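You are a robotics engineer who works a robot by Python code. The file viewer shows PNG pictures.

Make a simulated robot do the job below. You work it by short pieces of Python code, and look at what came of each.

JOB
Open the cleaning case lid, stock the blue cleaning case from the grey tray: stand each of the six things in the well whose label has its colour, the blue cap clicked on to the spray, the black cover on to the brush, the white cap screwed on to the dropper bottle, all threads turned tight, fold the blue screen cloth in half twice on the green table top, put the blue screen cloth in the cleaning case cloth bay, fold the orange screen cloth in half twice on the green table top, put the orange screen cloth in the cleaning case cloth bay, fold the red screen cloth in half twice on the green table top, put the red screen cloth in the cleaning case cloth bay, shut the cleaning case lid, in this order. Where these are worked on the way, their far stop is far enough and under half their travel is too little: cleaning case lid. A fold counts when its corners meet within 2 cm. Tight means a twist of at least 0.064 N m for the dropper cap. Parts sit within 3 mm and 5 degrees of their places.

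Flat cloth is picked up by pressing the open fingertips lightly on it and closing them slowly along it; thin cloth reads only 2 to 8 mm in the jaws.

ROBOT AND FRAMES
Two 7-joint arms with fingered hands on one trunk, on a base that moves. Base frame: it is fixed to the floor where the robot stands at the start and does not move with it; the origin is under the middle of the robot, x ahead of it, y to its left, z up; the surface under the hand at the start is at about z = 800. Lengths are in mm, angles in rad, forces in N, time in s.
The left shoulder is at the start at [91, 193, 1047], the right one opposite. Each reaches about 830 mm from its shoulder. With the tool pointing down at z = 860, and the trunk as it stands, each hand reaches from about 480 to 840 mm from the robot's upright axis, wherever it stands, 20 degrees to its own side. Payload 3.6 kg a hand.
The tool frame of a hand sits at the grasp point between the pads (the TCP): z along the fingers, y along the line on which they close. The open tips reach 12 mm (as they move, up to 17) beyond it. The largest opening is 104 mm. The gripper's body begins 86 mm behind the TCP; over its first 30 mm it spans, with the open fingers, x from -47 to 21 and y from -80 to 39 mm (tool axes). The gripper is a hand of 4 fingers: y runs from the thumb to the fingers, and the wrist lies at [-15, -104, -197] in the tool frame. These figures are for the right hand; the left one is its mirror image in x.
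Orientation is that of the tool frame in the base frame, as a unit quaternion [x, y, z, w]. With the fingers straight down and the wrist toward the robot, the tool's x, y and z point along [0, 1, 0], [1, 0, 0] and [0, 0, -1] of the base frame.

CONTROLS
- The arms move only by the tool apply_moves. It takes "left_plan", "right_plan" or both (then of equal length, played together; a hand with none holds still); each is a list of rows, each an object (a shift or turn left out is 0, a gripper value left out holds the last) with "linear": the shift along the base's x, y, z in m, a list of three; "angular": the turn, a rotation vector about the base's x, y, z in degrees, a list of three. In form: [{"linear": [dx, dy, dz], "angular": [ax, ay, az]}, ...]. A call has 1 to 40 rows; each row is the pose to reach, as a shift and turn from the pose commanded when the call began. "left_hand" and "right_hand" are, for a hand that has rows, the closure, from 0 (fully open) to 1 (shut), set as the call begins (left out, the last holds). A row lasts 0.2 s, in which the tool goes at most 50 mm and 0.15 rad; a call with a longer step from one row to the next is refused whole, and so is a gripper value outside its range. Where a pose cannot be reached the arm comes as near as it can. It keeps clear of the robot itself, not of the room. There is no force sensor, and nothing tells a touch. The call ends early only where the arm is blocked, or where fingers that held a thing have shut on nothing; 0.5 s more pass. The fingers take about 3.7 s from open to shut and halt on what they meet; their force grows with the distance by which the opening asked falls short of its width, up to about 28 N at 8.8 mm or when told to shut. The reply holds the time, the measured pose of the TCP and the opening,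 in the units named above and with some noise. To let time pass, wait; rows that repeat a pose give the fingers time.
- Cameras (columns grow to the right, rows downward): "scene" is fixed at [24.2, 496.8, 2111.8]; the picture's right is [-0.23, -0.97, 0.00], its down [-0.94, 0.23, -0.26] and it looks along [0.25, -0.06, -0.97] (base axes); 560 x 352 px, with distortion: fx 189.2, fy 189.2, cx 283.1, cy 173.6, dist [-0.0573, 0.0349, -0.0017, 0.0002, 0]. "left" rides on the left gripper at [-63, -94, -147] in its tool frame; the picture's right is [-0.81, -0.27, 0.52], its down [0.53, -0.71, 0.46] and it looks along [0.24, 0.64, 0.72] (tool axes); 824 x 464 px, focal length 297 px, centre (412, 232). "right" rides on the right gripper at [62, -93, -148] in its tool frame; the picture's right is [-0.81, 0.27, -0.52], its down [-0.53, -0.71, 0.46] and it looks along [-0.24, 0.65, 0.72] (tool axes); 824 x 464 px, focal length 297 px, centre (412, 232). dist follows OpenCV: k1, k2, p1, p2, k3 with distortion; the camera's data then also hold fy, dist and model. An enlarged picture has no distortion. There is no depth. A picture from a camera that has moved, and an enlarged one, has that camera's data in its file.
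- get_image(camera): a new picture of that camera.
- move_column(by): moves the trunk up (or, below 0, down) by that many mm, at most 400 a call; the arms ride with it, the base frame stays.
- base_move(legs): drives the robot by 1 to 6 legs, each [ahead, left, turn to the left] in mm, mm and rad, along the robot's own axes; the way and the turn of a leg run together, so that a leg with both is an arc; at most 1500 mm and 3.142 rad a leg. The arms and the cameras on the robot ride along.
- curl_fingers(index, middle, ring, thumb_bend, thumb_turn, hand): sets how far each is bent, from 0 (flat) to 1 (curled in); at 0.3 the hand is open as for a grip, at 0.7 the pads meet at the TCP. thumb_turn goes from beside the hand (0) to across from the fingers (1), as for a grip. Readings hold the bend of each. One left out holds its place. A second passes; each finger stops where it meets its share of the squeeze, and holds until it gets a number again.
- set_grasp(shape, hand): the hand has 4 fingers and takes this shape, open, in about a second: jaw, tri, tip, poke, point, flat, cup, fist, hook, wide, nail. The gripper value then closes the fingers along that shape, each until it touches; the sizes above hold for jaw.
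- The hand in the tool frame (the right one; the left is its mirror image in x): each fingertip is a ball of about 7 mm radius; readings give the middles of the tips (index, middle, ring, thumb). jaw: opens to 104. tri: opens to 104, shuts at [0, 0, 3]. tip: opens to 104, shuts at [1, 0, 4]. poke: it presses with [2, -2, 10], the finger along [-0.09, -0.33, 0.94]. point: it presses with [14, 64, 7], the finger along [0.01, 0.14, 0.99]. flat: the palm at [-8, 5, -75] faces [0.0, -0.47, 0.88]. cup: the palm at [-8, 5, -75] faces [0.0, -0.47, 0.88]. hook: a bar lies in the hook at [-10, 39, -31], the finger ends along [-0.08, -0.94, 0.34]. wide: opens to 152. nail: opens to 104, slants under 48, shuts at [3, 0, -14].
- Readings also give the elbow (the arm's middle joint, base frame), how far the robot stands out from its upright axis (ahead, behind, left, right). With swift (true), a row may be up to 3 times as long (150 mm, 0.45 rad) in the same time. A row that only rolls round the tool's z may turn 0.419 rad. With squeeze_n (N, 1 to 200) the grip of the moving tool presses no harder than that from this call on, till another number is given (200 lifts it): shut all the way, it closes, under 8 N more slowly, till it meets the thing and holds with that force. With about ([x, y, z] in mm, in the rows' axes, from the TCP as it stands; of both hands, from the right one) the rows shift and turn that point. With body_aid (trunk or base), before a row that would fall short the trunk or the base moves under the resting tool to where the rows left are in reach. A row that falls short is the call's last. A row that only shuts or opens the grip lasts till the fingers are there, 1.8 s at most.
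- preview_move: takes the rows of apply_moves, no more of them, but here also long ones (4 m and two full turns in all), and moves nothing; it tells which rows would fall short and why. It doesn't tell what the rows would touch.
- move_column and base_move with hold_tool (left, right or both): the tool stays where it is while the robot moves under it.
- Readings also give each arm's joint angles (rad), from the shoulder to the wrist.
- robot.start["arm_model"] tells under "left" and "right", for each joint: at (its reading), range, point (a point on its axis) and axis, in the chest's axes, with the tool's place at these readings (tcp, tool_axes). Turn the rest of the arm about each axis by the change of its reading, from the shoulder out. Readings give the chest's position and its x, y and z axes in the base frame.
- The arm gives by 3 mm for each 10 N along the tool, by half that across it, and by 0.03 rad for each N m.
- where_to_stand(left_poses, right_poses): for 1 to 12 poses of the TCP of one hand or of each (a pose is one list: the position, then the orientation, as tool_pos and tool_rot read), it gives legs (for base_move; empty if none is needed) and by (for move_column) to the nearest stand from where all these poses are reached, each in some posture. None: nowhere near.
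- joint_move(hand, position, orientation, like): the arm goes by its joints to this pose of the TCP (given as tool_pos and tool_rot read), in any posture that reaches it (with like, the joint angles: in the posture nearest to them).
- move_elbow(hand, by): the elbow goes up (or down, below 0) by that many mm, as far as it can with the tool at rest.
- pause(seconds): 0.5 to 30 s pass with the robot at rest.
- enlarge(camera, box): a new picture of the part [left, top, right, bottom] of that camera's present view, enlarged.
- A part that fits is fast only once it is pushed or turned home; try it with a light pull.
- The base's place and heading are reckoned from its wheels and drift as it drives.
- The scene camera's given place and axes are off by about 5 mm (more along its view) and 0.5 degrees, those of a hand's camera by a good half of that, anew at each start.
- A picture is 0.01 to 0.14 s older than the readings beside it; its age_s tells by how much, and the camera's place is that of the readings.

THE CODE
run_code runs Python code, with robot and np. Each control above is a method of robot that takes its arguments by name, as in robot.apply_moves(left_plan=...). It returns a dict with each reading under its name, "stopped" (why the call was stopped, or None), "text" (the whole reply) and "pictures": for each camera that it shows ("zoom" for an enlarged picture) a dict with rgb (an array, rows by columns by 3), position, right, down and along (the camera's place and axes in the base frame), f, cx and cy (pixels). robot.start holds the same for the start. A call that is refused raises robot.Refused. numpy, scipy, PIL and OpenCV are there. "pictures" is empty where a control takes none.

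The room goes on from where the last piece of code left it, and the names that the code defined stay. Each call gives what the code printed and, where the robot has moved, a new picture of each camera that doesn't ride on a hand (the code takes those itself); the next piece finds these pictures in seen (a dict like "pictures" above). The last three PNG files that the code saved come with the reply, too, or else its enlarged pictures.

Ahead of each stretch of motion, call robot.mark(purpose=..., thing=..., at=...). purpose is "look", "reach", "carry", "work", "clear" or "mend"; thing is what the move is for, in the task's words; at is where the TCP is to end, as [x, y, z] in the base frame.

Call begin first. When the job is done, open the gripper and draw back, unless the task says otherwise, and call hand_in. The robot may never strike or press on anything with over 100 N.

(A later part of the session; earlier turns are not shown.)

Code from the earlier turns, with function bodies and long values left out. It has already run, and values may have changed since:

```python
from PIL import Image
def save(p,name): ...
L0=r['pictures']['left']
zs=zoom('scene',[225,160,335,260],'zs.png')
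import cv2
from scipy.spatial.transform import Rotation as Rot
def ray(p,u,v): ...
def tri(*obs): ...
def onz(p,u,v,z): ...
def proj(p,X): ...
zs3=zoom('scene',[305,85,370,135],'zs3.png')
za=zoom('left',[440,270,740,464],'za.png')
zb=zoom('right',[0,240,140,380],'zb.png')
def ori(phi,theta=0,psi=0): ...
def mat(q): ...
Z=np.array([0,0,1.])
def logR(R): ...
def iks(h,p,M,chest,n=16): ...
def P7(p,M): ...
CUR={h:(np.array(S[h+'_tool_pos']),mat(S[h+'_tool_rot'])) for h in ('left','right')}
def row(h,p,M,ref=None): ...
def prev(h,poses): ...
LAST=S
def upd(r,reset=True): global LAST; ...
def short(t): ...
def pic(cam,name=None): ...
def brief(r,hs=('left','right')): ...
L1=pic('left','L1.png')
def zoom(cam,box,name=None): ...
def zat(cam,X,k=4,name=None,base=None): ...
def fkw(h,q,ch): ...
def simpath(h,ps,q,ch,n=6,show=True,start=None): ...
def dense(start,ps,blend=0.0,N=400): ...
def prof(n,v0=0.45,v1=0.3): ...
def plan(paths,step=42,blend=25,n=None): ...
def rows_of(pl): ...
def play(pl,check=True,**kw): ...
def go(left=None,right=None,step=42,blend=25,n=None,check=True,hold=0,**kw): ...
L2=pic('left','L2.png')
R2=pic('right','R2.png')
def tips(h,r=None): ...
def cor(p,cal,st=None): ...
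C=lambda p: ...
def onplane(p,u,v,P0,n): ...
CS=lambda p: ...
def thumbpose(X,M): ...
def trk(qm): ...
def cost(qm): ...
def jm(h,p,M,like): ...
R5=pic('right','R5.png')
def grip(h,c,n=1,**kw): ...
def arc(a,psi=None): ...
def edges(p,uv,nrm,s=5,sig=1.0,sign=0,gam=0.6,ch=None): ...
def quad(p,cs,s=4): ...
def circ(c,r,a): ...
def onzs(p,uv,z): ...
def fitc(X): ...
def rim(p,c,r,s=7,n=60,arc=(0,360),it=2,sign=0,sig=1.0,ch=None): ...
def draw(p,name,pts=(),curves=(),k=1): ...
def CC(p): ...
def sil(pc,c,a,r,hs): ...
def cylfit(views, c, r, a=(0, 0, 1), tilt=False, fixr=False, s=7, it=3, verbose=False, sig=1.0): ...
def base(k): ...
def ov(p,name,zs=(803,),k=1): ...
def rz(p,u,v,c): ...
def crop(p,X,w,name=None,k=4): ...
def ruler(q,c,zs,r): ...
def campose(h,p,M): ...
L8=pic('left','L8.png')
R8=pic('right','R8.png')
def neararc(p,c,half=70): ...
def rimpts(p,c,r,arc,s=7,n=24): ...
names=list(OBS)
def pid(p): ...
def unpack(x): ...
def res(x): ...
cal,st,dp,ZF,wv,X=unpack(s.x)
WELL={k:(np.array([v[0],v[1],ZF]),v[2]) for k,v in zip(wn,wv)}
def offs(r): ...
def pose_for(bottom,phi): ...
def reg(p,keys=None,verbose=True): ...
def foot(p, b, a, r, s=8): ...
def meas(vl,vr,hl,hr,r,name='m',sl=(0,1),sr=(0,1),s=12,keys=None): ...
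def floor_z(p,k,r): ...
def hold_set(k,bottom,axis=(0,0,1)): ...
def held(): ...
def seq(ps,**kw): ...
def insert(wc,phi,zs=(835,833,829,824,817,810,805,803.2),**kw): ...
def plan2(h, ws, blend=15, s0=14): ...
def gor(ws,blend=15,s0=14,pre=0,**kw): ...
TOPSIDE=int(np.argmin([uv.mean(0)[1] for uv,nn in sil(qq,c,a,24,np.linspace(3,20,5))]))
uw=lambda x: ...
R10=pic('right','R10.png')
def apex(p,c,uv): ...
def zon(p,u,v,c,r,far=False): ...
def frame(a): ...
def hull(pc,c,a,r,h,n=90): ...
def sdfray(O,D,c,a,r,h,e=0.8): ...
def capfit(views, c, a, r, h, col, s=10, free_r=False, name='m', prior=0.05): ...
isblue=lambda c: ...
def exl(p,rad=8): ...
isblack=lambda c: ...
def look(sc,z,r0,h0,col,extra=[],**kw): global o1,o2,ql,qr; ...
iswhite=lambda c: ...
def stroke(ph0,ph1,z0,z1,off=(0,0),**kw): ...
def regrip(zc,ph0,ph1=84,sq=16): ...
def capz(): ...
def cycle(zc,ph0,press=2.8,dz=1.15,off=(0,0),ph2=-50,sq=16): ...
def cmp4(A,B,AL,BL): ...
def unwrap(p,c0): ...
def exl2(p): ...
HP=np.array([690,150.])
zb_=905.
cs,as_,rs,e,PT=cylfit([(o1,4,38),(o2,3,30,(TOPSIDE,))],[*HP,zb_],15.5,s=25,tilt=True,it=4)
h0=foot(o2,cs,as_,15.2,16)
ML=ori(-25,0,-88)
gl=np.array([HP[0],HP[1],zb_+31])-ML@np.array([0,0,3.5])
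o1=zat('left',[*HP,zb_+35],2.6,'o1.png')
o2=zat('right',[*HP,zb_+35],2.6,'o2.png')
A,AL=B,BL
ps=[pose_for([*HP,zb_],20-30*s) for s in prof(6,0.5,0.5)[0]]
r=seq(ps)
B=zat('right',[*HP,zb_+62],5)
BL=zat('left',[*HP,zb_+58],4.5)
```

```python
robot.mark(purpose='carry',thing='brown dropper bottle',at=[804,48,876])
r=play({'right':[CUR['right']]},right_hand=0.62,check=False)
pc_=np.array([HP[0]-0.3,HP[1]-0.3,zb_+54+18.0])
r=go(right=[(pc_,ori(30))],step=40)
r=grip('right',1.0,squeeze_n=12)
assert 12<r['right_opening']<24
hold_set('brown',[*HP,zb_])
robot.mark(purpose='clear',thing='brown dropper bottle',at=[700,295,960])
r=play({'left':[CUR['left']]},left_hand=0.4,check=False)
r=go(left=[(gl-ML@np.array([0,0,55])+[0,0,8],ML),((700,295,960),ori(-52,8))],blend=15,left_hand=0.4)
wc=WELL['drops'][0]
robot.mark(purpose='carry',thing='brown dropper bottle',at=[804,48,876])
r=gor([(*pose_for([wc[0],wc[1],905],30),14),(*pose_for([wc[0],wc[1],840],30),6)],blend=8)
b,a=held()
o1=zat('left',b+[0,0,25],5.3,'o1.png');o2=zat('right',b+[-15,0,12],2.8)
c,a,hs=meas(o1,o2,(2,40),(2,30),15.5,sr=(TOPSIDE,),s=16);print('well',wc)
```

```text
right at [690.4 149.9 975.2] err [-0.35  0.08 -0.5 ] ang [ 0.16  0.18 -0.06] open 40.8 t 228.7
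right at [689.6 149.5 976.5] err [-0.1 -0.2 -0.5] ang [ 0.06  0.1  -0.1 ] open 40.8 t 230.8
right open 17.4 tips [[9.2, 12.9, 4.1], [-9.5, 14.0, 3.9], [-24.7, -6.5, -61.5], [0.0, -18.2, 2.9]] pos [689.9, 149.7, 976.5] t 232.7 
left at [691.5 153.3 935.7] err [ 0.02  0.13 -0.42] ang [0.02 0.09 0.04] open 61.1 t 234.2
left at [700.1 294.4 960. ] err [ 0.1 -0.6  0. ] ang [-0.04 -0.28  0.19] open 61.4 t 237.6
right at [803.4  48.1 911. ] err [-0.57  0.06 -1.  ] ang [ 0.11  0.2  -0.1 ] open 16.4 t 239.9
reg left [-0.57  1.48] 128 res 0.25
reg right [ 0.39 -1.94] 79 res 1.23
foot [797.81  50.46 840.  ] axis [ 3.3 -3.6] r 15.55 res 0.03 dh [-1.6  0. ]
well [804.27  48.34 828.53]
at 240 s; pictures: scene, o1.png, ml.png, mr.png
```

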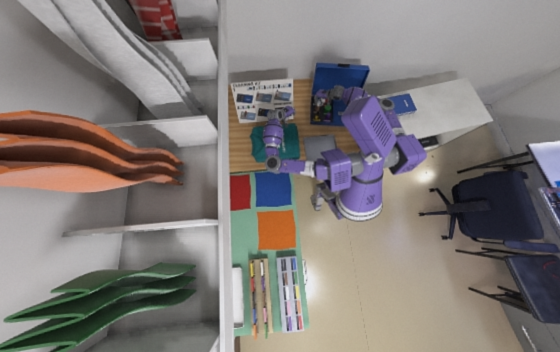

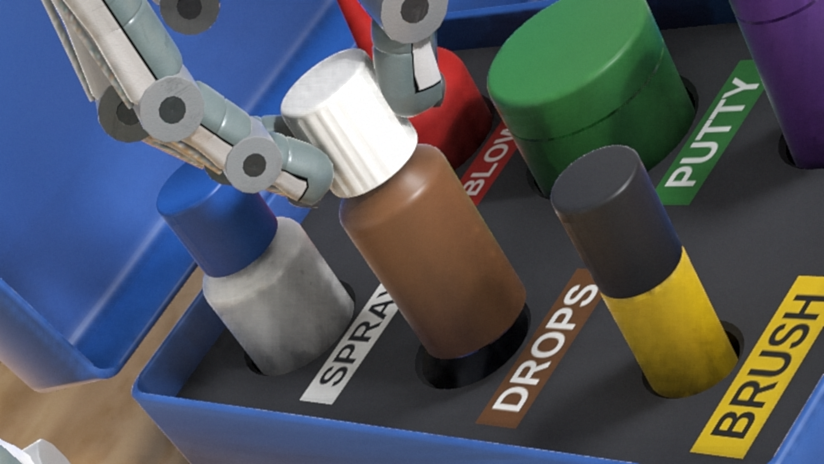

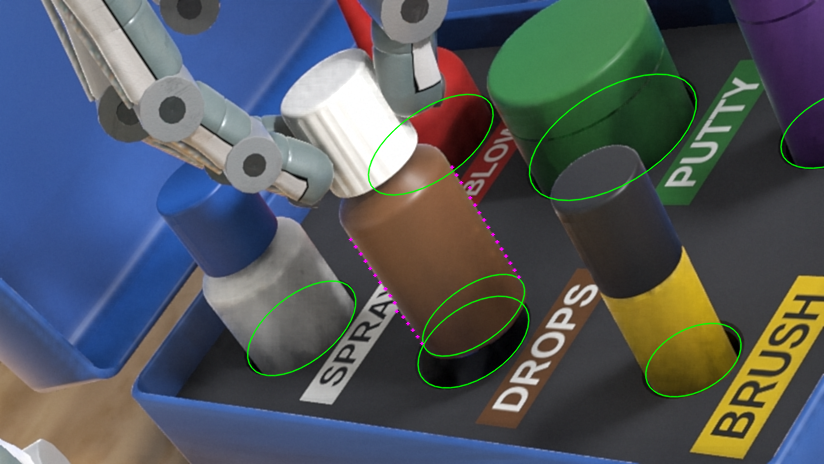

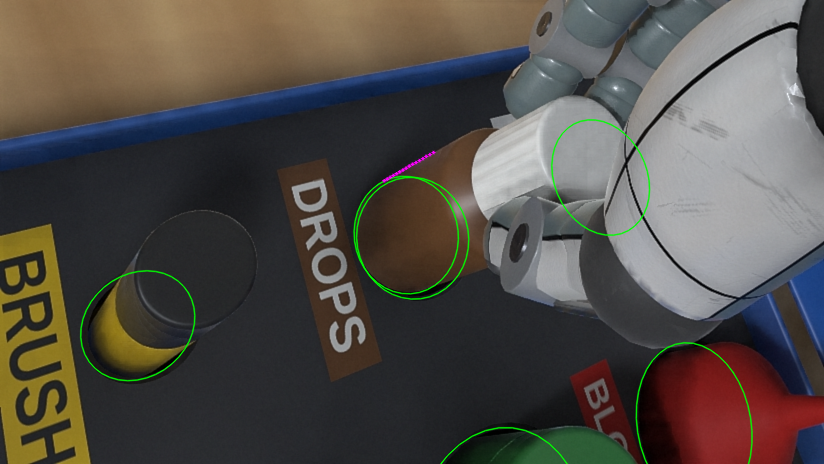

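```python
c,a,hs=meas(o1,o2,(2,40),(2,30),15.5,sr=(TOPSIDE,),s=16,keys=['drops'])
hold_set('brown',c+a*(np.mean(hs)+0.3),a)
r=gor([(*pose_for([wc[0],wc[1],834],30),8)])
b,a=held()
o1=zat('left',b+[0,0,25],5.3);o2=zat('right',b+[-15,0,12],2.8)
c,a,hs=meas(o1,o2,(2,40),(2,30),15.5,sr=(TOPSIDE,),s=10,keys=['drops']);print('well',wc)
```

```text
reg left [2.07 2.13] 23 res 0.43
reg right [-0.81 -1.63] 33 res 0.96
foot [798.51  50.35 840.  ] axis [ 3.3 -3.7] r 15.56 res 0.03 dh [-1.3 -0.7]
right at [805.6  50.7 907.1] err [0.09 0.04 0.19] ang [ 0.16  0.22 -0.16] open 16.4 t 240.8
reg left [2.4  1.85] 21 res 0.3
reg right [-1.86 -1.68] 30 res 0.76
foot [804.74  48.75 834.  ] axis [ 0.3 -0.3] r 15.57 res 0.04 dh [0.6 0.7]
well [804.27  48.34 828.53]
at 241 s; pictures: scene, ml.png, mr.png
```

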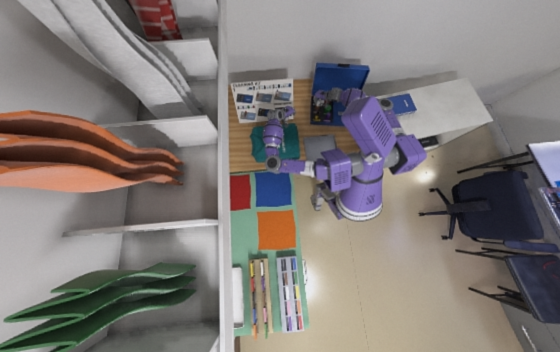

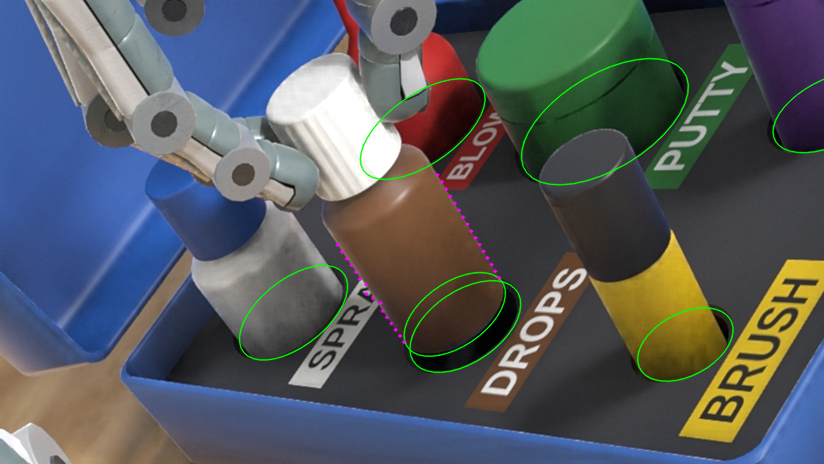

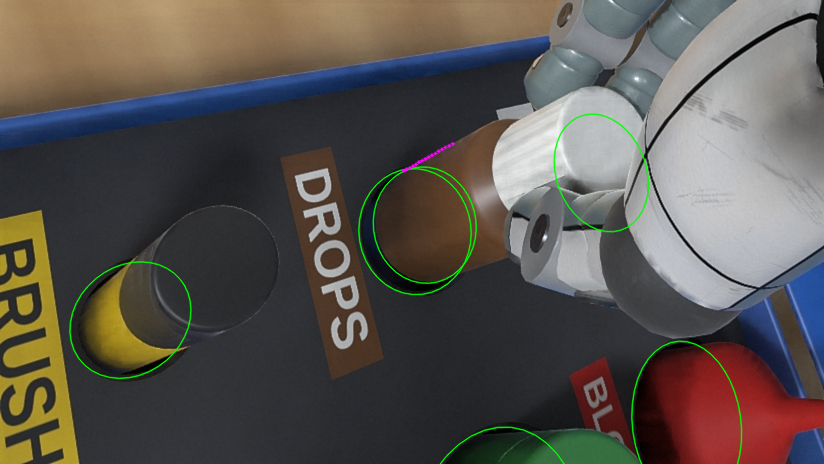

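```python
hold_set('brown',[804.5,48.55,834.7],a)
r=insert(wc,30,zs=(832,828,823,817,810,805,802.8));print(r['right_fingertips'])
p,M=CUR['right']
robot.mark(purpose='clear',thing='brown dropper bottle',at=[720,-60,990])
r=play({'right':[(p,M)]},right_hand=0.55)
r=gor([(p+[0,0,45],M,22),((730,-50,990),ori(25),14)],blend=14)
F1=zat('left',WELL['drops'][0]+[-5,-30,35],4.0,'F1.png');F2=zat('right',WELL['putty'][0]+[0,30,30],2.0,'F2.png');R11=pic('right','R11.png')
```

```text
right at [804.6  51.1 875.7] err [-0.25  0.22  0.7 ] ang [-0.09  0.24 -0.07] open 16.4 t 242.4
[[8.5, 11.7, 3.7], [-9.1, 13.2, 4.3], [-24.9, -4.4, -66.6], [0.2, -19.4, 2.5]]
right at [804.4  50.9 874.9] err [-0.45  0.02 -0.1 ] ang [-0.09  0.24 -0.23] open 46.3 t 243.8
right at [729.3 -50.1 989.7] err [-0.7 -0.1 -0.3] ang [-0.13  0.22 -0.09] open 46.8 t 245.8
at 246 s; pictures: scene, F1.png, F2.png, R11.png
```

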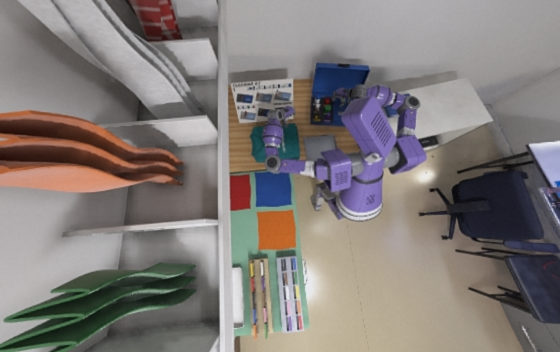

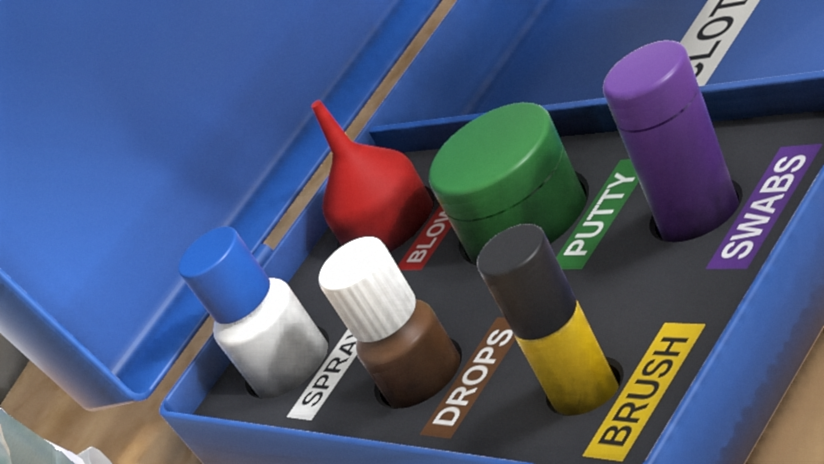

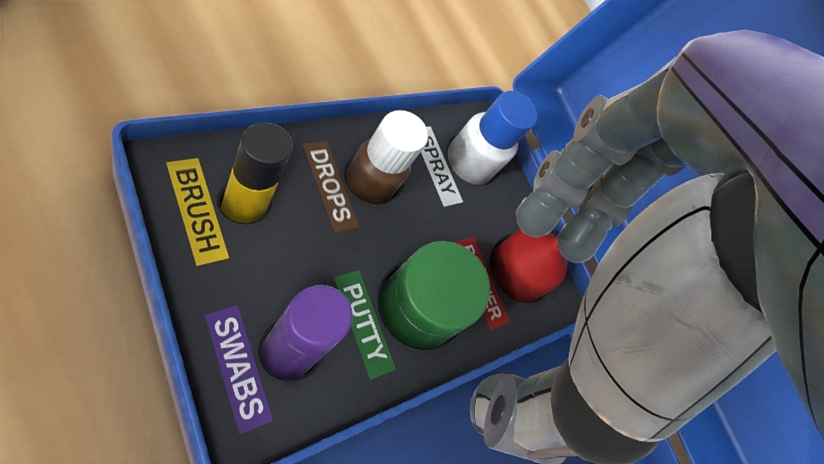

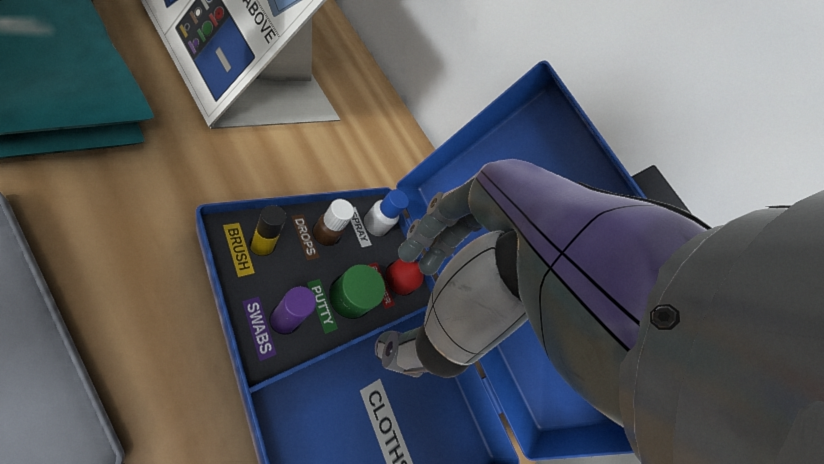

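```python
ql,qr=reg(F1),reg(F2)
for k,w,(a_,b_) in [('white cap','drops',((352,262),(402,130))),('blue cap','spray',((210,252),(514,109))),('black','brush',((510,250),(266,145))),('purple','swabs',((645,68),(322,313))),('green','putty',((490,150),(444,285)))]:
    x,e=tri((CC(ql),*a_),(CC(qr),*b_));print(k,x,e,'off',x[:2]-WELL[w][0][:2])
print('red',rz(ql,317,102,WELL['blower'][0]))
sc1=zoom('scene',[215,160,320,262],'sc1.png')
sc2=zoom('scene',[222,165,302,215],'sc2.png')
sc3=zoom('scene',[200,60,420,352],'sc3.png')
```

```text
reg left [-0.71  1.53] 165 res 0.19
reg right [ 1.15 -0.56] 184 res 0.21
white cap [801.26  49.61 884.38] [0.2 0.2] off [-3.02  1.27]
blue cap [869.06  29.45 890.75] [0.16 0.16] off [-3.29  1.83]
black [736.3   69.29 888.32] [0.47 0.47] off [ 0.7  -0.11]
purple [711.97  -6.47 886.28] [0.82 0.82] off [-0.51  0.3 ]
green [779.67 -27.34 861.18] [0.41 0.41] off [-1.23  0.47]
red (1.4, 891.0)
at 246 s; pictures: sc1.png, sc2.png, sc3.png
```

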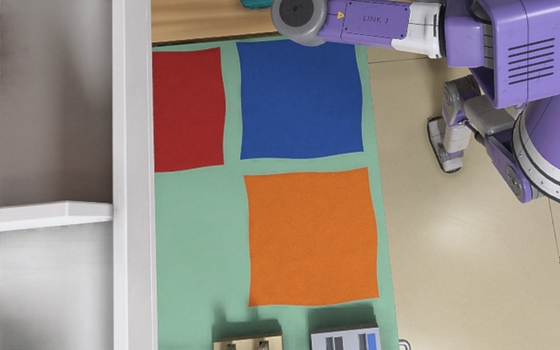

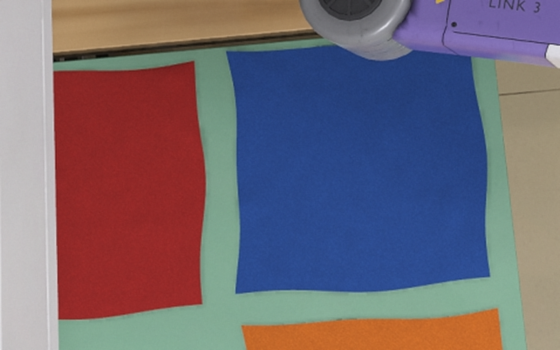

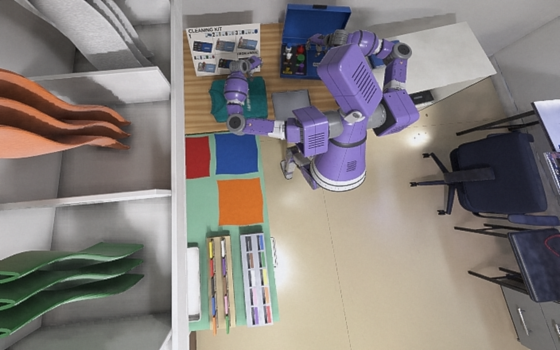

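```python
F2=zat('right',WELL['drops'][0]+[0,0,30],3.5);qr=reg(F2)
for k,w,r0,hh in [('white','spray',18,(28,52)),('brown','drops',15.5,(28,42)),('yellow','brush',10.5,(28,80))]:
    cs,as_,rs,e,PT=cylfit([(ql,*hh),(qr,*hh)],[*WELL[w][0][:2],803.6],r0,s=8,tilt=True);print(k,(cs+as_*40)[:2]-WELL[w][0][:2],(as_[:2]*57.3).round(1),round(rs,2),round(e,2))
capfit([(ql,[]),(qr,[])],[*WELL['spray'][0][:2],864.6],Z,13.5,26,isblue,name='m1');
capfit([(ql,[]),(qr,[])],[*WELL['drops'][0][:2],858],Z,12.6,25.3,iswhite,name='m2');
```

```text
reg right [ 1.58 -1.16] 119 res 0.48
white [-0.37  0.29] [-0.1  0.1] 18.07 0.04
brown [-1.17  0.05] [-1.  -0.5] 15.48 0.06
yellow [1.07 0.  ] [-0.3 -0.4] 10.49 0.08
cap bottom [871.87  27.95 864.95] axis [-0.6  0. ] r,h 13.5 26 res 0.16 [90, 90]
cap bottom [802.92  48.35 858.54] axis [0.3 0.6] r,h 12.6 25.3 res 0.14 [90, 86]
at 246 s; pictures: m1.png, m2.png
```

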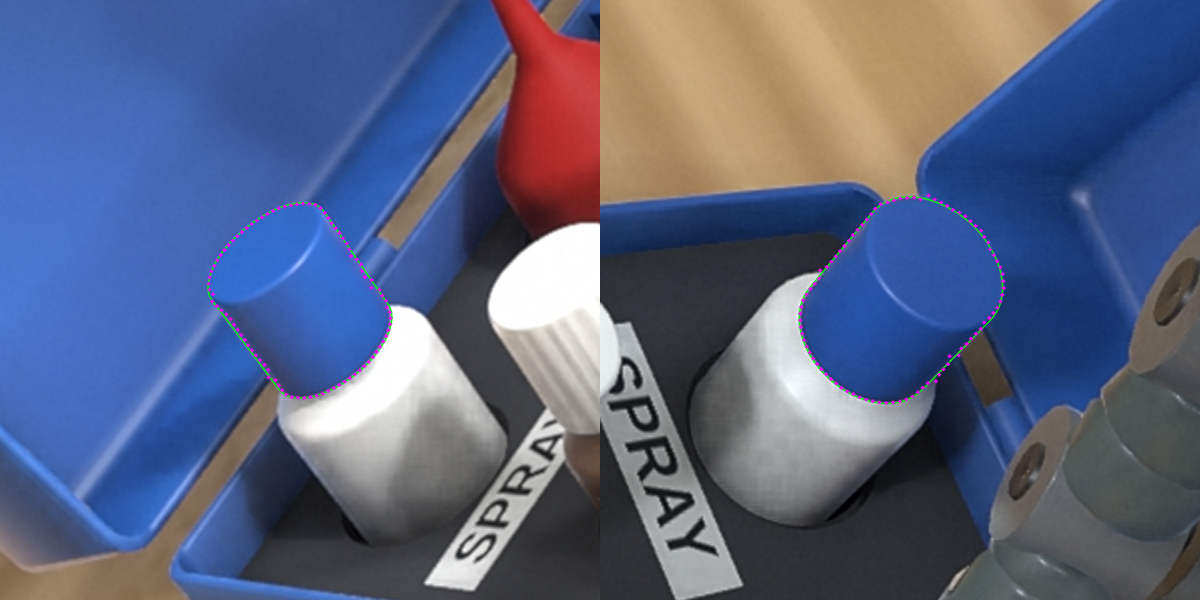

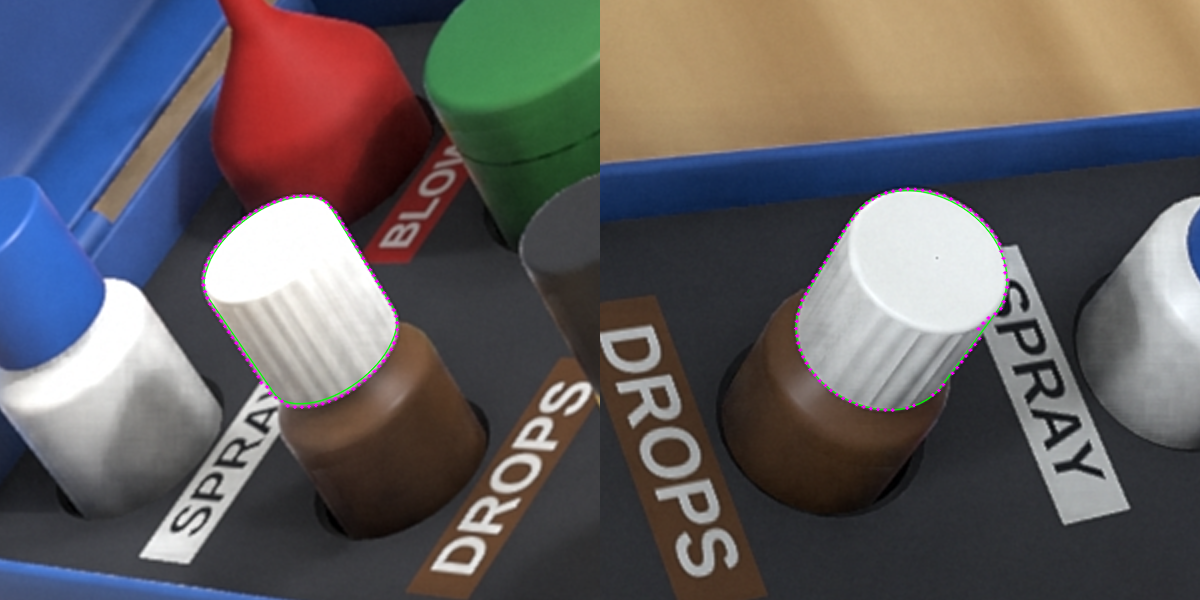

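```python
# scene camera against the hand cameras' map: shift found from the tray corners and the case
ZG=801.
def scn(p,u,v,z=ZG): return onz(p,u,v,z)
print('label FL scene',onz(zs3,182,158,899),X[names.index('labFL')],'label BL',onz(zs3,183,122,899),X[names.index('labBL')])
print('green corner scene',scn(zs,322,27),'hands',tri((CC(za),451,68),(CC(zb),104,151)))
print('blue corners hands',onz(CC(za),426,96,ZG),onz(CC(za),106,191,ZG),'scene',scn(sc2,227,51))
g0=scn(sc1,371,60);g1=scn(sc1,399,345);E1=(g0-g1)/np.linalg.norm(g0-g1);E2=np.array([-E1[1],E1[0],0]);print('edge heading',np.degrees(np.arctan2(E1[1],E1[0])))
GO=scn(zs,322,27)
rm=lambda x:np.array([(x-GO)@E1,(x-GO)@E2]).round()
for k,p,cs in [('blue',sc2,[(227,51),(490,277),(236,293)]),('orange',sc1,[(244,175),(367,167),(379,297),(249,306)]),('red',sc2,[(195,61),(202,304)]),('boxes',sc1,[(310,333),(379,328),(214,338),(281,334)])]:
    print(k,[(scn(p,*c)[:2].round().tolist(),rm(scn(p,*c)).tolist()) for c in cs])
print('red far',onz(CC(L0),351,388,ZG),rm(onz(CC(L0),351,388,ZG)),'green far',rm(onz(CC(L0),340,388,ZG)))
print('robot',rm(np.array([170,0,0.])),'wood edge',rm(onz(C(R10),255,250,801)),rm(onz(C(R10),251,460,801)))
R5['cam']='right'
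for uv in [(719,155),(803,152),(690,88)]:
    o,d=ray(C(R5),*uv);print(uv,[ (rm(o+d*(z-o[2])/d[2]).tolist(),z) for z in (1300,1400,1500,1600)])
for z in (1300,1400,1500,1600): print(z,rm(onz(sc1,155,100,z)))
```

```text
label FL scene [766.69   9.5  899.  ] [764.69  19.5  901.19] label BL [809.33  -4.5  899.  ] [808.13   5.95 899.78]
green corner scene [396.09 339.86 801.  ] hands (array([392.79, 346.8 , 796.08]), array([0.39, 0.39]))
blue corners hands [382.75 372.57 801.  ] [425.53 619.57 801.  ] scene [426.84 613.46 801.  ]
edge heading -8.98706944461375
blue [([427.0, 613.0], [-12.0, 275.0]), ([138.0, 406.0], [-265.0, 25.0]), ([182.0, 653.0], [-261.0, 276.0])]
orange [([149.0, 653.0], [-293.0, 270.0]), ([107.0, 407.0], [-297.0, 21.0]), ([-138.0, 446.0], [-544.0, 21.0]), ([-95.0, 692.0], [-540.0, 271.0])]
red [([424.0, 648.0], [-20.0, 308.0]), ([179.0, 688.0], [-269.0, 310.0])]
boxes [([-169.0, 589.0], [-597.0, 158.0]), ([-191.0, 460.0], [-599.0, 27.0]), ([-135.0, 768.0], [-591.0, 340.0]), ([-158.0, 643.0], [-594.0, 213.0])]
red far [463.47 901.77 801.  ] [-21. 566.] green far [-14. 599.]
Traceback (most recent call last):
  File "code115", line 14, in <module>
    print('robot',rm(np.array([170,0,0.])),'wood edge',rm(onz(C(R10),255,250,801)),rm(onz(C(R10),251,460,801)))
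                                                              ~^^^^^
  File "code24", line 41, in <lambda>
    C=lambda p:cor(p,CAL)
               ~~~^^^^^^^
  File "code24", line 21, in cor
    d=cal[p['cam']];B=np.array([p['right'],p['down'],p['along']]).T
          ~^^^^^^^
KeyError: 'cam'
at 246 s; pictures: none, as the robot has not moved
```

```python
def pic(cam,name=None):
    r=robot.get_image(camera=cam);p=r['pictures'][cam];p['cam']=cam
    if cam!='scene': p['tool']=(np.array(LAST[cam+'_tool_pos']),mat(LAST[cam+'_tool_rot']))
    if name: save(p,name)
    return p
for p,c_ in ((R10,'right'),(R5,'right'),(R8,'right'),(L1,'left'),(L8,'left'),(R11,'right')): p['cam']=c_
print('robot',rm(np.array([170,0,0.])),'wood edge',rm(onz(C(R10),255,250,801)),rm(onz(C(R10),251,460,801)))
for uv in [(719,155),(803,152),(690,88)]:
    o,d=ray(C(R5),*uv);print(uv,[ (rm(o+d*(z-o[2])/d[2]).tolist(),z) for z in (1300,1400,1500,1600)])
for z in (1300,1400,1500,1600): print(z,rm(onz(sc1,155,100,z)))
print('green corner',tri((C(R10),247,148),(CC(za),451,68)),'blue corner',tri((C(R10),234,125),(CC(za),426,96)))
Image.fromarray(cv2.resize(R10['rgb'][:330,:330],None,fx=2.5,fy=2.5,interpolation=cv2.INTER_CUBIC)).save('o1.png')
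```

```text
robot [-170. -371.] wood edge [   8. -101.] [  12. -244.]
(719, 155) [([507.0, 13.0], 1300), ([642.0, 175.0], 1400), ([778.0, 337.0], 1500), ([913.0, 498.0], 1600)]
(803, 152) [([416.0, -92.0], 1300), ([518.0, 30.0], 1400), ([619.0, 153.0], 1500), ([721.0, 275.0], 1600)]
(690, 88) [([502.0, 184.0], 1300), ([636.0, 410.0], 1400), ([769.0, 636.0], 1500), ([903.0, 862.0], 1600)]
1300 [-226.  315.]
1400 [-247.  288.]
1500 [-267.  261.]
1600 [-287.  234.]
green corner (array([393.15, 347.28, 798.63]), array([0.61, 0.61])) blue corner (array([384.04, 372.56, 800.3 ]), array([1.09, 1.09]))
at 246 s; pictures: o1.png
```

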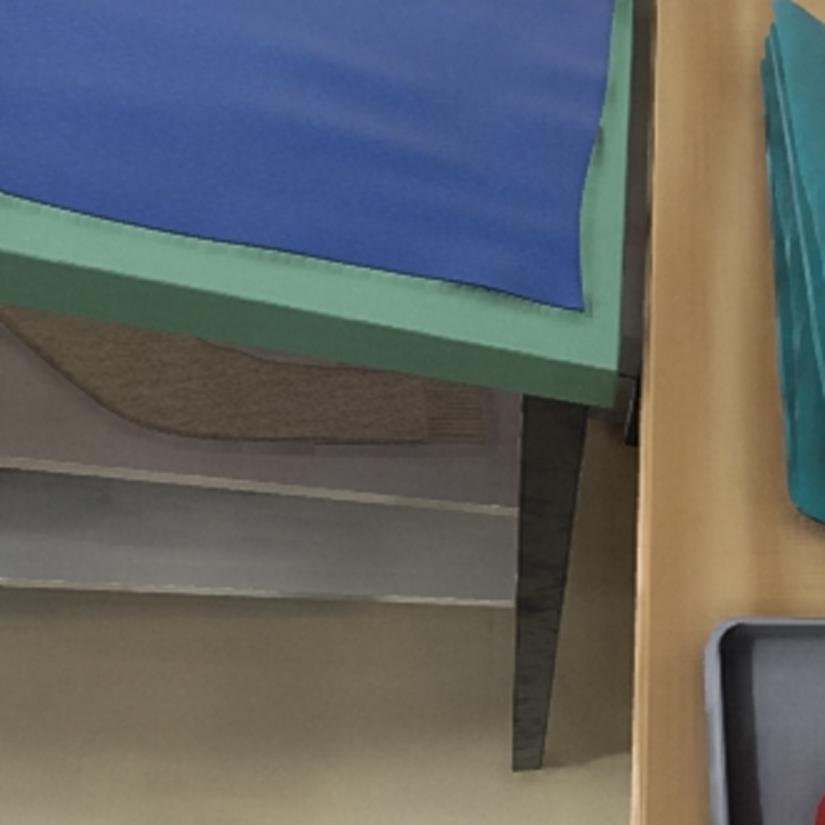

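```python
def goto(x,y,h):
    x0,y0,h0=LAST['robot x, y, heading'];th=h-h0;d=np.array([x-x0,y-y0]);a=-(h0+th/2)
    v=np.array([[np.cos(a),-np.sin(a)],[np.sin(a),np.cos(a)]])@d/np.sinc(th/2/np.pi)
    r=upd(robot.base_move(legs=[[float(v[0]),float(v[1]),float(th)]]));print('base',r['robot x, y, heading'],r['stopped'],r['chest position'],r['chest axes'][0],'t',r['time_s']);return r
HG=np.radians(81.3)
tg=GO-240*E1-345*E2
robot.mark(purpose='reach',thing='blue screen cloth',at=[400,600,830])
r=goto(tg[0],tg[1],HG);brief(r)
L12=pic('left','L12.png');R12=pic('right','R12.png')
```

```text
base [113.6, 37.0, 1.38] None [115.5, 82.8, 1201.1] [0.1679, 0.8823, -0.4398] t 249.7
t 249.7 stopped None
left [-81.4, 614.2, 959.8] [0.52, 0.851, 0.061, 0.037] open 61.4 q [1.281, 1.168, -0.756, 1.628, 1.772, -1.044, -0.679] elbow [-323.0, 304.0, 1112.0]
right [262.7, 577.1, 989.5] [-0.121, 0.993, -0.003, 0.001] open 46.8 q [1.913, 0.653, -1.44, 1.815, 1.056, -1.18, 0.791] elbow [521.0, 292.0, 1166.0]
at 250 s; pictures: scene, L12.png, R12.png
```

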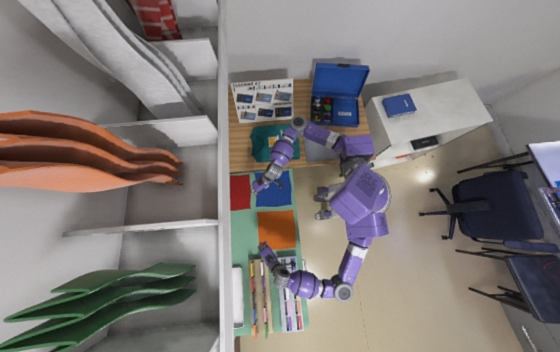

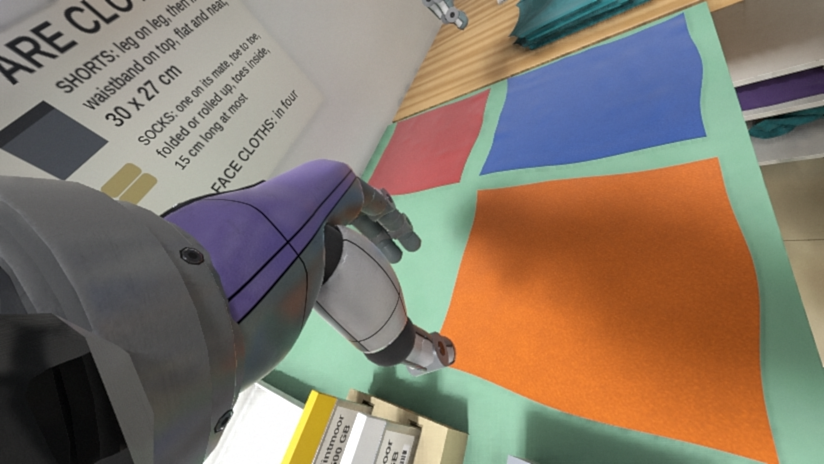

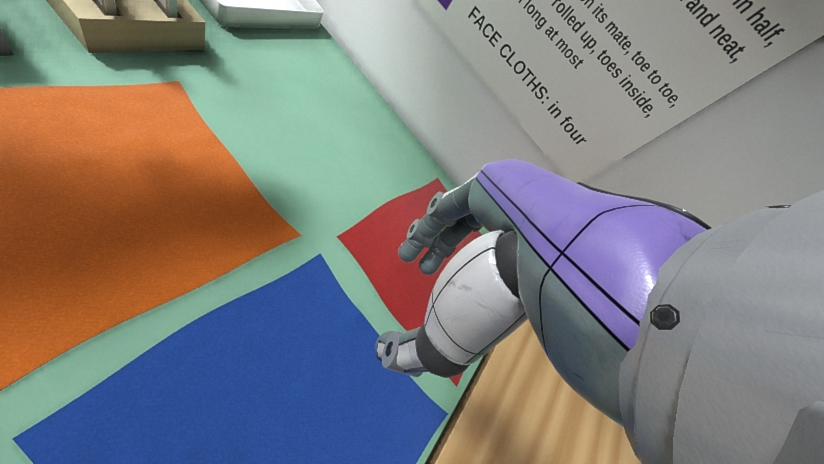

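```python
def sync():
    # tool poses as the cameras' data tell them now
    for h,ref in (('left',L2),('right',R2)):
        p=pic(h);B=np.array([p['right'],p['down'],p['along']]).T;B0=np.array([ref['right'],ref['down'],ref['along']]).T
        p0,M0=ref['tool'];T=B@B0.T;M=Rot.from_matrix(T@M0).as_matrix();q=p['position']-T@(ref['position']-p0)
        print(h,'moved since',(q-CUR[h][0]).round(1));CUR[h]=(q,M)
sync()
q1=zoom('left',[430,130,570,210],'q1.png');q2=zoom('right',[250,200,390,280],'q2.png')
L12=pic('left');R12=pic('right')
for k,(a_,b_) in {'blueFL':((479,176),(320,254)),'orangeFR':((478,191),(301,236)),'redNL':((460,182),(337,236)),'blueNL':((706,136),(13,439)),'blueFR':((509,78),(447,414))}.items():
    print(k,*tri((C(L12),*a_),(C(R12),*b_)))
```

```text
left moved since [-0.  -0.2 -0.1]
right moved since [-0.5  0.4 -0.1]
blueFL [189.76 659.52 798.19] [0.14 0.14]
orangeFR [157.94 659.29 798.44] [0.28 0.28]
redNL [187.48 692.27 800.55] [1.19 1.19]
blueNL [145.36 411.58 799.22] [0.17 0.17]
blueFR [432.21 615.19 801.61] [1.52 1.52]
at 250 s; pictures: q1.png, q2.png
```

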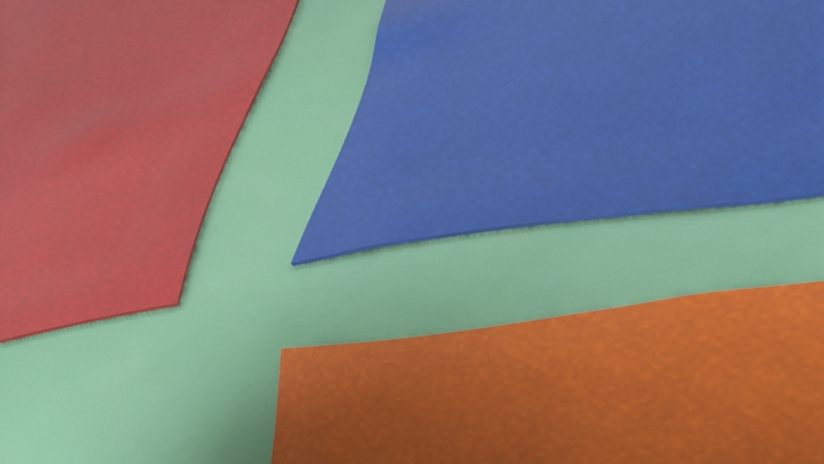

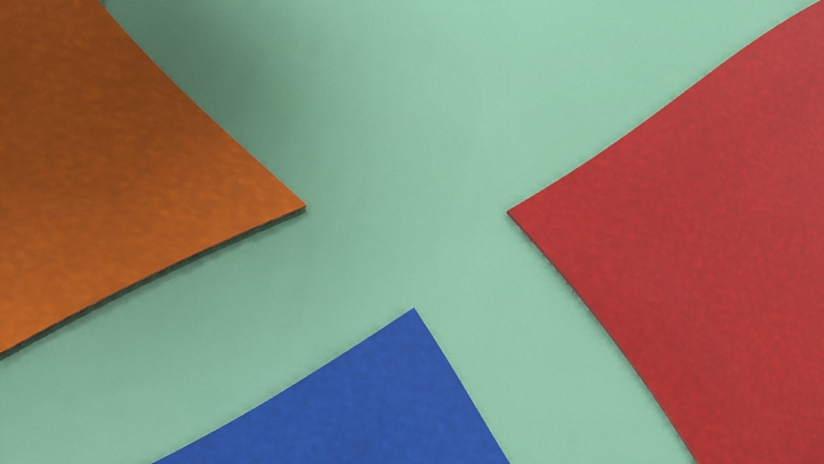

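```python
for k,(a_,b_) in {'blueFL':((291,263),(414,308)),'orangeFR':((281,349),(305,206)),'redNL':((178,302),(507,211))}.items():
    print(k,*tri((C(q1),*a_),(C(q2),*b_)))
ZC=799.0
hd=np.radians(81.0);EX=np.array([np.cos(hd),np.sin(hd),0]);EY=np.array([-EX[1],EX[0],0])
OG=np.array([393.,347.,0]);
def loc(x): x=np.array(x,float);return np.stack([(x-OG)@EX,(x-OG)@EY],-1)
def wld(X_,Y_,z): return OG+X_*EX+Y_*EY+Z*z
def ortho(p,X0,X1,Y0,Y1,z,res=0.6,scene=False):
    pc=p if scene else C(p);Xs=np.arange(X1,X0,-res);Ys=np.arange(Y1,Y0,-res)
    P=OG+Xs[:,None,None]*EX+Ys[None,:,None]*EY+Z*z;uv=proj(pc,P.reshape(-1,3)).reshape(len(Xs),len(Ys),2).astype(np.float32)-.5
    return cv2.remap(p['rgb'],uv[...,0],uv[...,1],cv2.INTER_CUBIC)
def grid(im,X0,X1,Y0,Y1,res=0.6,stp=50):
    im=im.copy()
    for x in np.arange(np.ceil(X0/stp)*stp,X1,stp):
        v=int((X1-x)/res);im[v,::4]=255;cv2.putText(im,'%d'%x,(2,v-2),0,0.4,(255,255,0),1,cv2.LINE_AA)
    for y in np.arange(np.ceil(Y0/stp)*stp,Y1,stp):
        u=min(int((Y1-y)/res),im.shape[1]-1);im[::4,u]=255;cv2.putText(im,'%d'%y,(u+2,12),0,0.4,(255,255,0),1,cv2.LINE_AA)
    return im
BX=(-20,330,-30,310)
zl_=zoom('left',[460,0,730,190])
Image.fromarray(np.hstack([grid(ortho(p,*BX,ZC),*BX) for p in (zl_,R12)])).save('o1.png')
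print(loc([113.6,37,0]))
```

```text
blueFL [189.41 659.11 799.97] [0.44 0.44]
orangeFR [158.21 659.43 800.12] [0.22 0.22]
redNL [187.26 692.13 800.42] [0.47 0.47]
[-349.89  227.47]
at 250 s; pictures: o1.png
```

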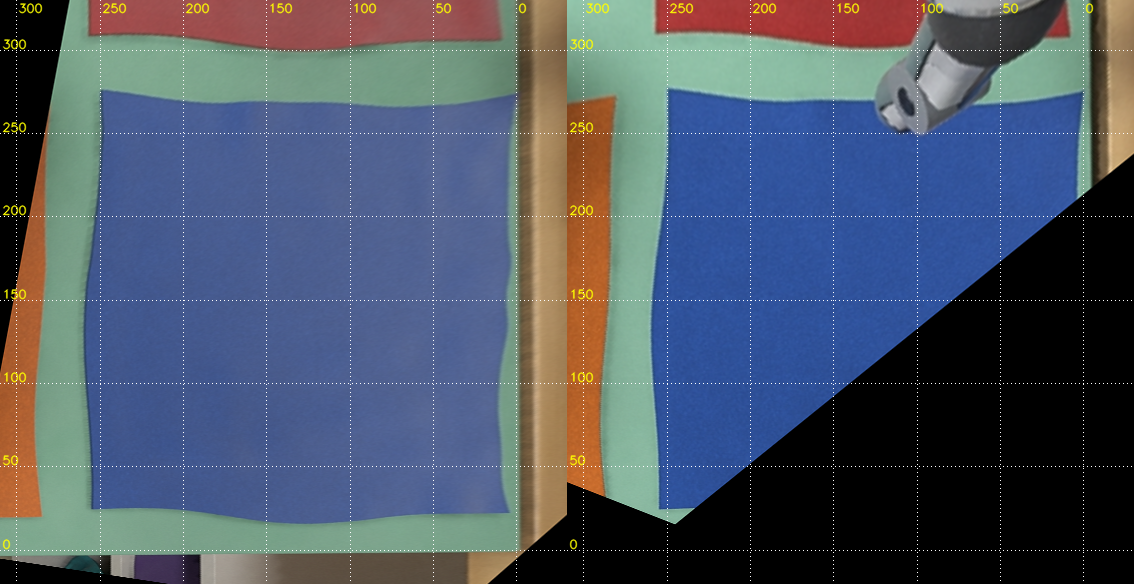

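```python
ZC=800.1;HD=81.0
def lo(phi,th=0,psi=0): return ori(HD+phi,th,psi)
def foldpath(p0,p1,z0,z1,hgt,phi0,phi1,th0,th1,n=14,psi0=0,psi1=0):
    out=[]
    for s in np.linspace(0,1,n+1)[1:]:
        u=(1-np.cos(np.pi*s))/2*0.65+0.35*s;P=np.array(p0)+(np.array(p1)-p0)*u;z=z0+(z1-z0)*s+hgt*np.sin(np.pi*s)
        w=np.clip(s*1.15,0,1);out.append((wld(P[0],P[1],z),lo(phi0+(phi1-phi0)*s,th0+(th1-th0)*w,psi0+(psi1-psi0)*w)))
    return out
for th1,ph in [(40,(8,-8)),(35,(15,-20)),(30,(15,-25)),(20,(15,-20))]:
    R_=[(wld(249,15,840),lo(8)),(wld(249,15,808),lo(8))]+foldpath((249,15),(38,18),808,818,80,8,ph[0],0,th1)
    L_=[(wld(252,235,840),lo(-8)),(wld(252,235,808),lo(-8))]+foldpath((252,235),(40,240),808,818,80,-8,ph[1],0,th1)
    print(th1,ph,robot.preview_move(**rows_of({'right':R_,'left':L_}))['text'].split('\n')[0][:260])
```

```text
40 (8, -8) every row is in reach
35 (15, -20) every row is in reach
30 (15, -25) every row is in reach
20 (15, -20) every row is in reach
at 250 s; pictures: scene
```

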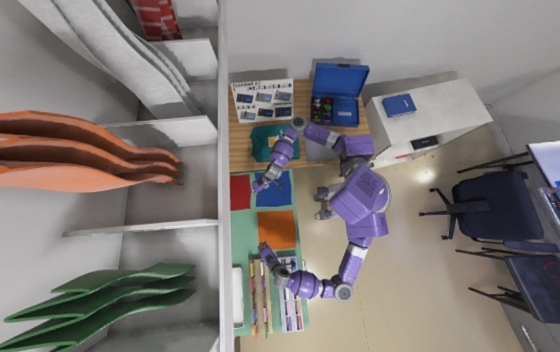

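```python
robot.mark(purpose='reach',thing='blue screen cloth far corners',at=wld(250,15,808).tolist())
r=upd(robot.set_grasp(shape='tri',hand='left'),False)
PR=(249,15);PL=(252,235)
r=go(right=[(wld(PR[0]-10,PR[1]+10,880),lo(8)),(wld(*PR,822),lo(8))],left=[(wld(PL[0]-10,PL[1]+20,880),lo(-8)),(wld(*PL,822),lo(-8))],blend=30,step=36,left_hand=0.7,right_hand=0.7,squeeze_n=200)
brief(r)
for h in ('left','right'): T=tips(h);print(h,np.c_[loc(T),T[:,2]].round(1).tolist())
o1=zat('left',wld(*PL,805),3,'o1.png');o2=zat('right',wld(*PR,805),3,'o2.png');R13=pic('right','R13.png')
```

```text
left at [199.6 632.3 822.4] err [-0.71 -0.36  0.4 ] ang [ 0.02  0.11 -0.02] open 30.2 t 253.7
right at [417.4 595.  822.8] err [ 0.26 -0.28  0.8 ] ang [ 0.11 -0.12 -0.03] open 29.9 t 253.7
t 253.7 stopped None
left [199.6, 632.3, 822.4] [0.148, 0.989, 0.0, -0.001] open 30.2 q [1.349, 0.312, -1.11, 1.431, 0.417, -1.23, 0.888] elbow [-95.0, 391.0, 1012.0]
right [417.4, 595.0, 822.8] [0.009, 1.0, 0.001, 0.001] open 29.9 q [1.609, 0.81, -1.506, 1.518, 0.831, -0.808, 0.799] elbow [550.0, 239.0, 1099.0]
left [[272.3, 224.2, 818.4], [274.4, 242.0, 818.9], [247.7, 261.2, 877.3], [228.8, 239.5, 819.1]]
right [[270.6, 26.3, 818.5], [272.4, 8.6, 818.9], [245.1, -10.9, 877.4], [224.8, 11.3, 819.9]]
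at 254 s; pictures: scene, o1.png, o2.png, R13.png
```

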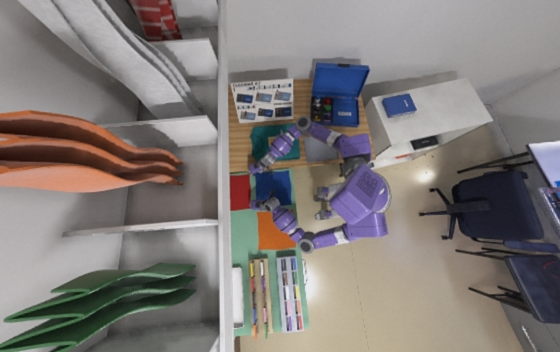

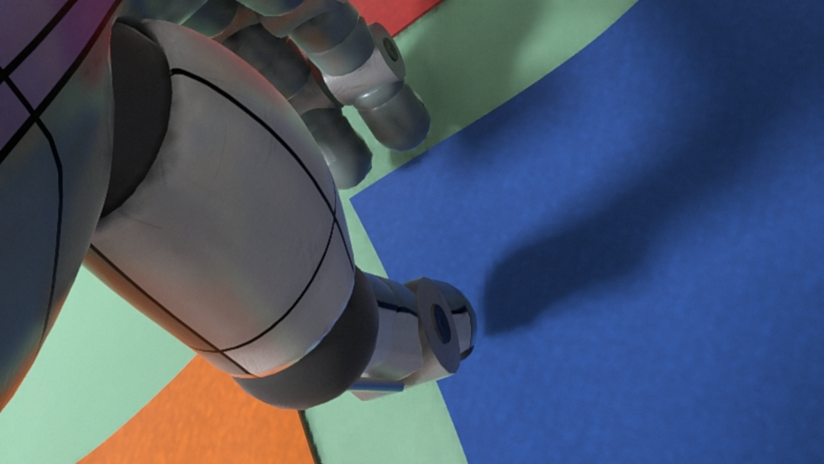

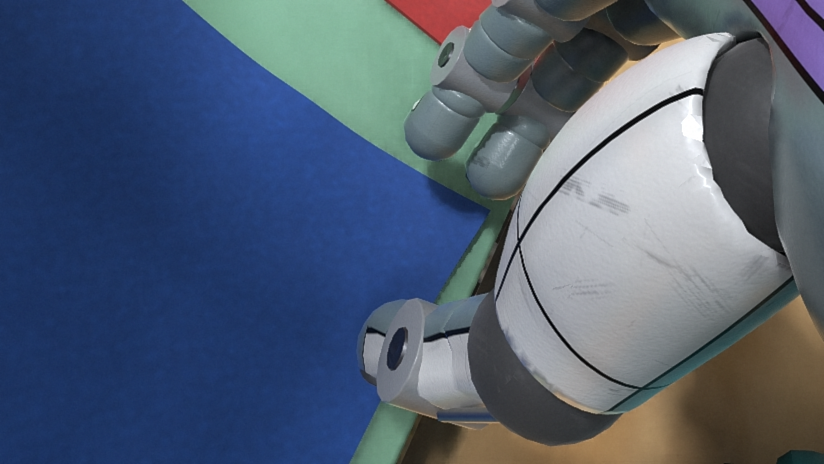

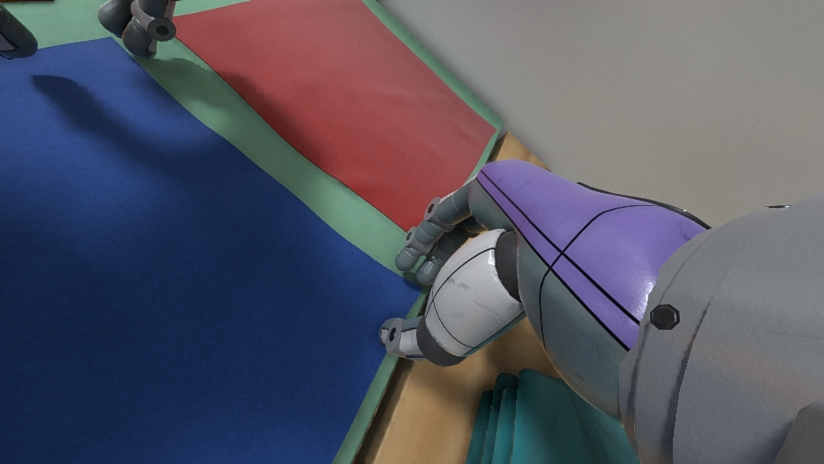

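```python
print(loc(onz(C(o1),350,199,ZC)),loc(onz(C(o2),490,210,ZC)),loc(onz(C(o2),400,163,ZC)),loc(onz(C(o1),430,150,ZC)))
PR=(245.5,17);PL=(249,235)
def both(ls,rs,**kw): return play({'left':ls,'right':rs},**kw)
zs_=(816,811.5,809,807.5)
r=both([(wld(*PL,z),lo(-8,0.7)) for z in zs_],[(wld(*PR,z),lo(8,0.9)) for z in zs_])
def tp():
    for h in ('left','right'): T=tips(h)[[0,1,3]];print(h,np.c_[loc(T),T[:,2]].round(1).tolist())
tp()
o1=zat('right',wld(*PL,812),5,'o1.png');o2=zat('left',wld(*PR,812),5,'o2.png')
```

```text
[276.47 247.76] [275.27   0.1 ] [269.75  25.22] [273.02 223.86]
left at [199.7 629.7 813.3] err [-0.15  0.    5.8 ] ang [ 0.22 -0.04 -0.14] open 30.7 t 254.8
right at [414.4 591.3 812.8] err [-0.21 -0.84  5.3 ] ang [ 0.13  0.24 -0.03] open 30.7 t 254.8
left [[269.8, 223.7, 809.7], [272.0, 241.5, 810.2], [226.4, 239.0, 809.6]]
right [[266.5, 28.7, 809.0], [268.4, 11.0, 809.2], [220.7, 13.7, 809.5]]
at 255 s; pictures: scene, o1.png, o2.png
```

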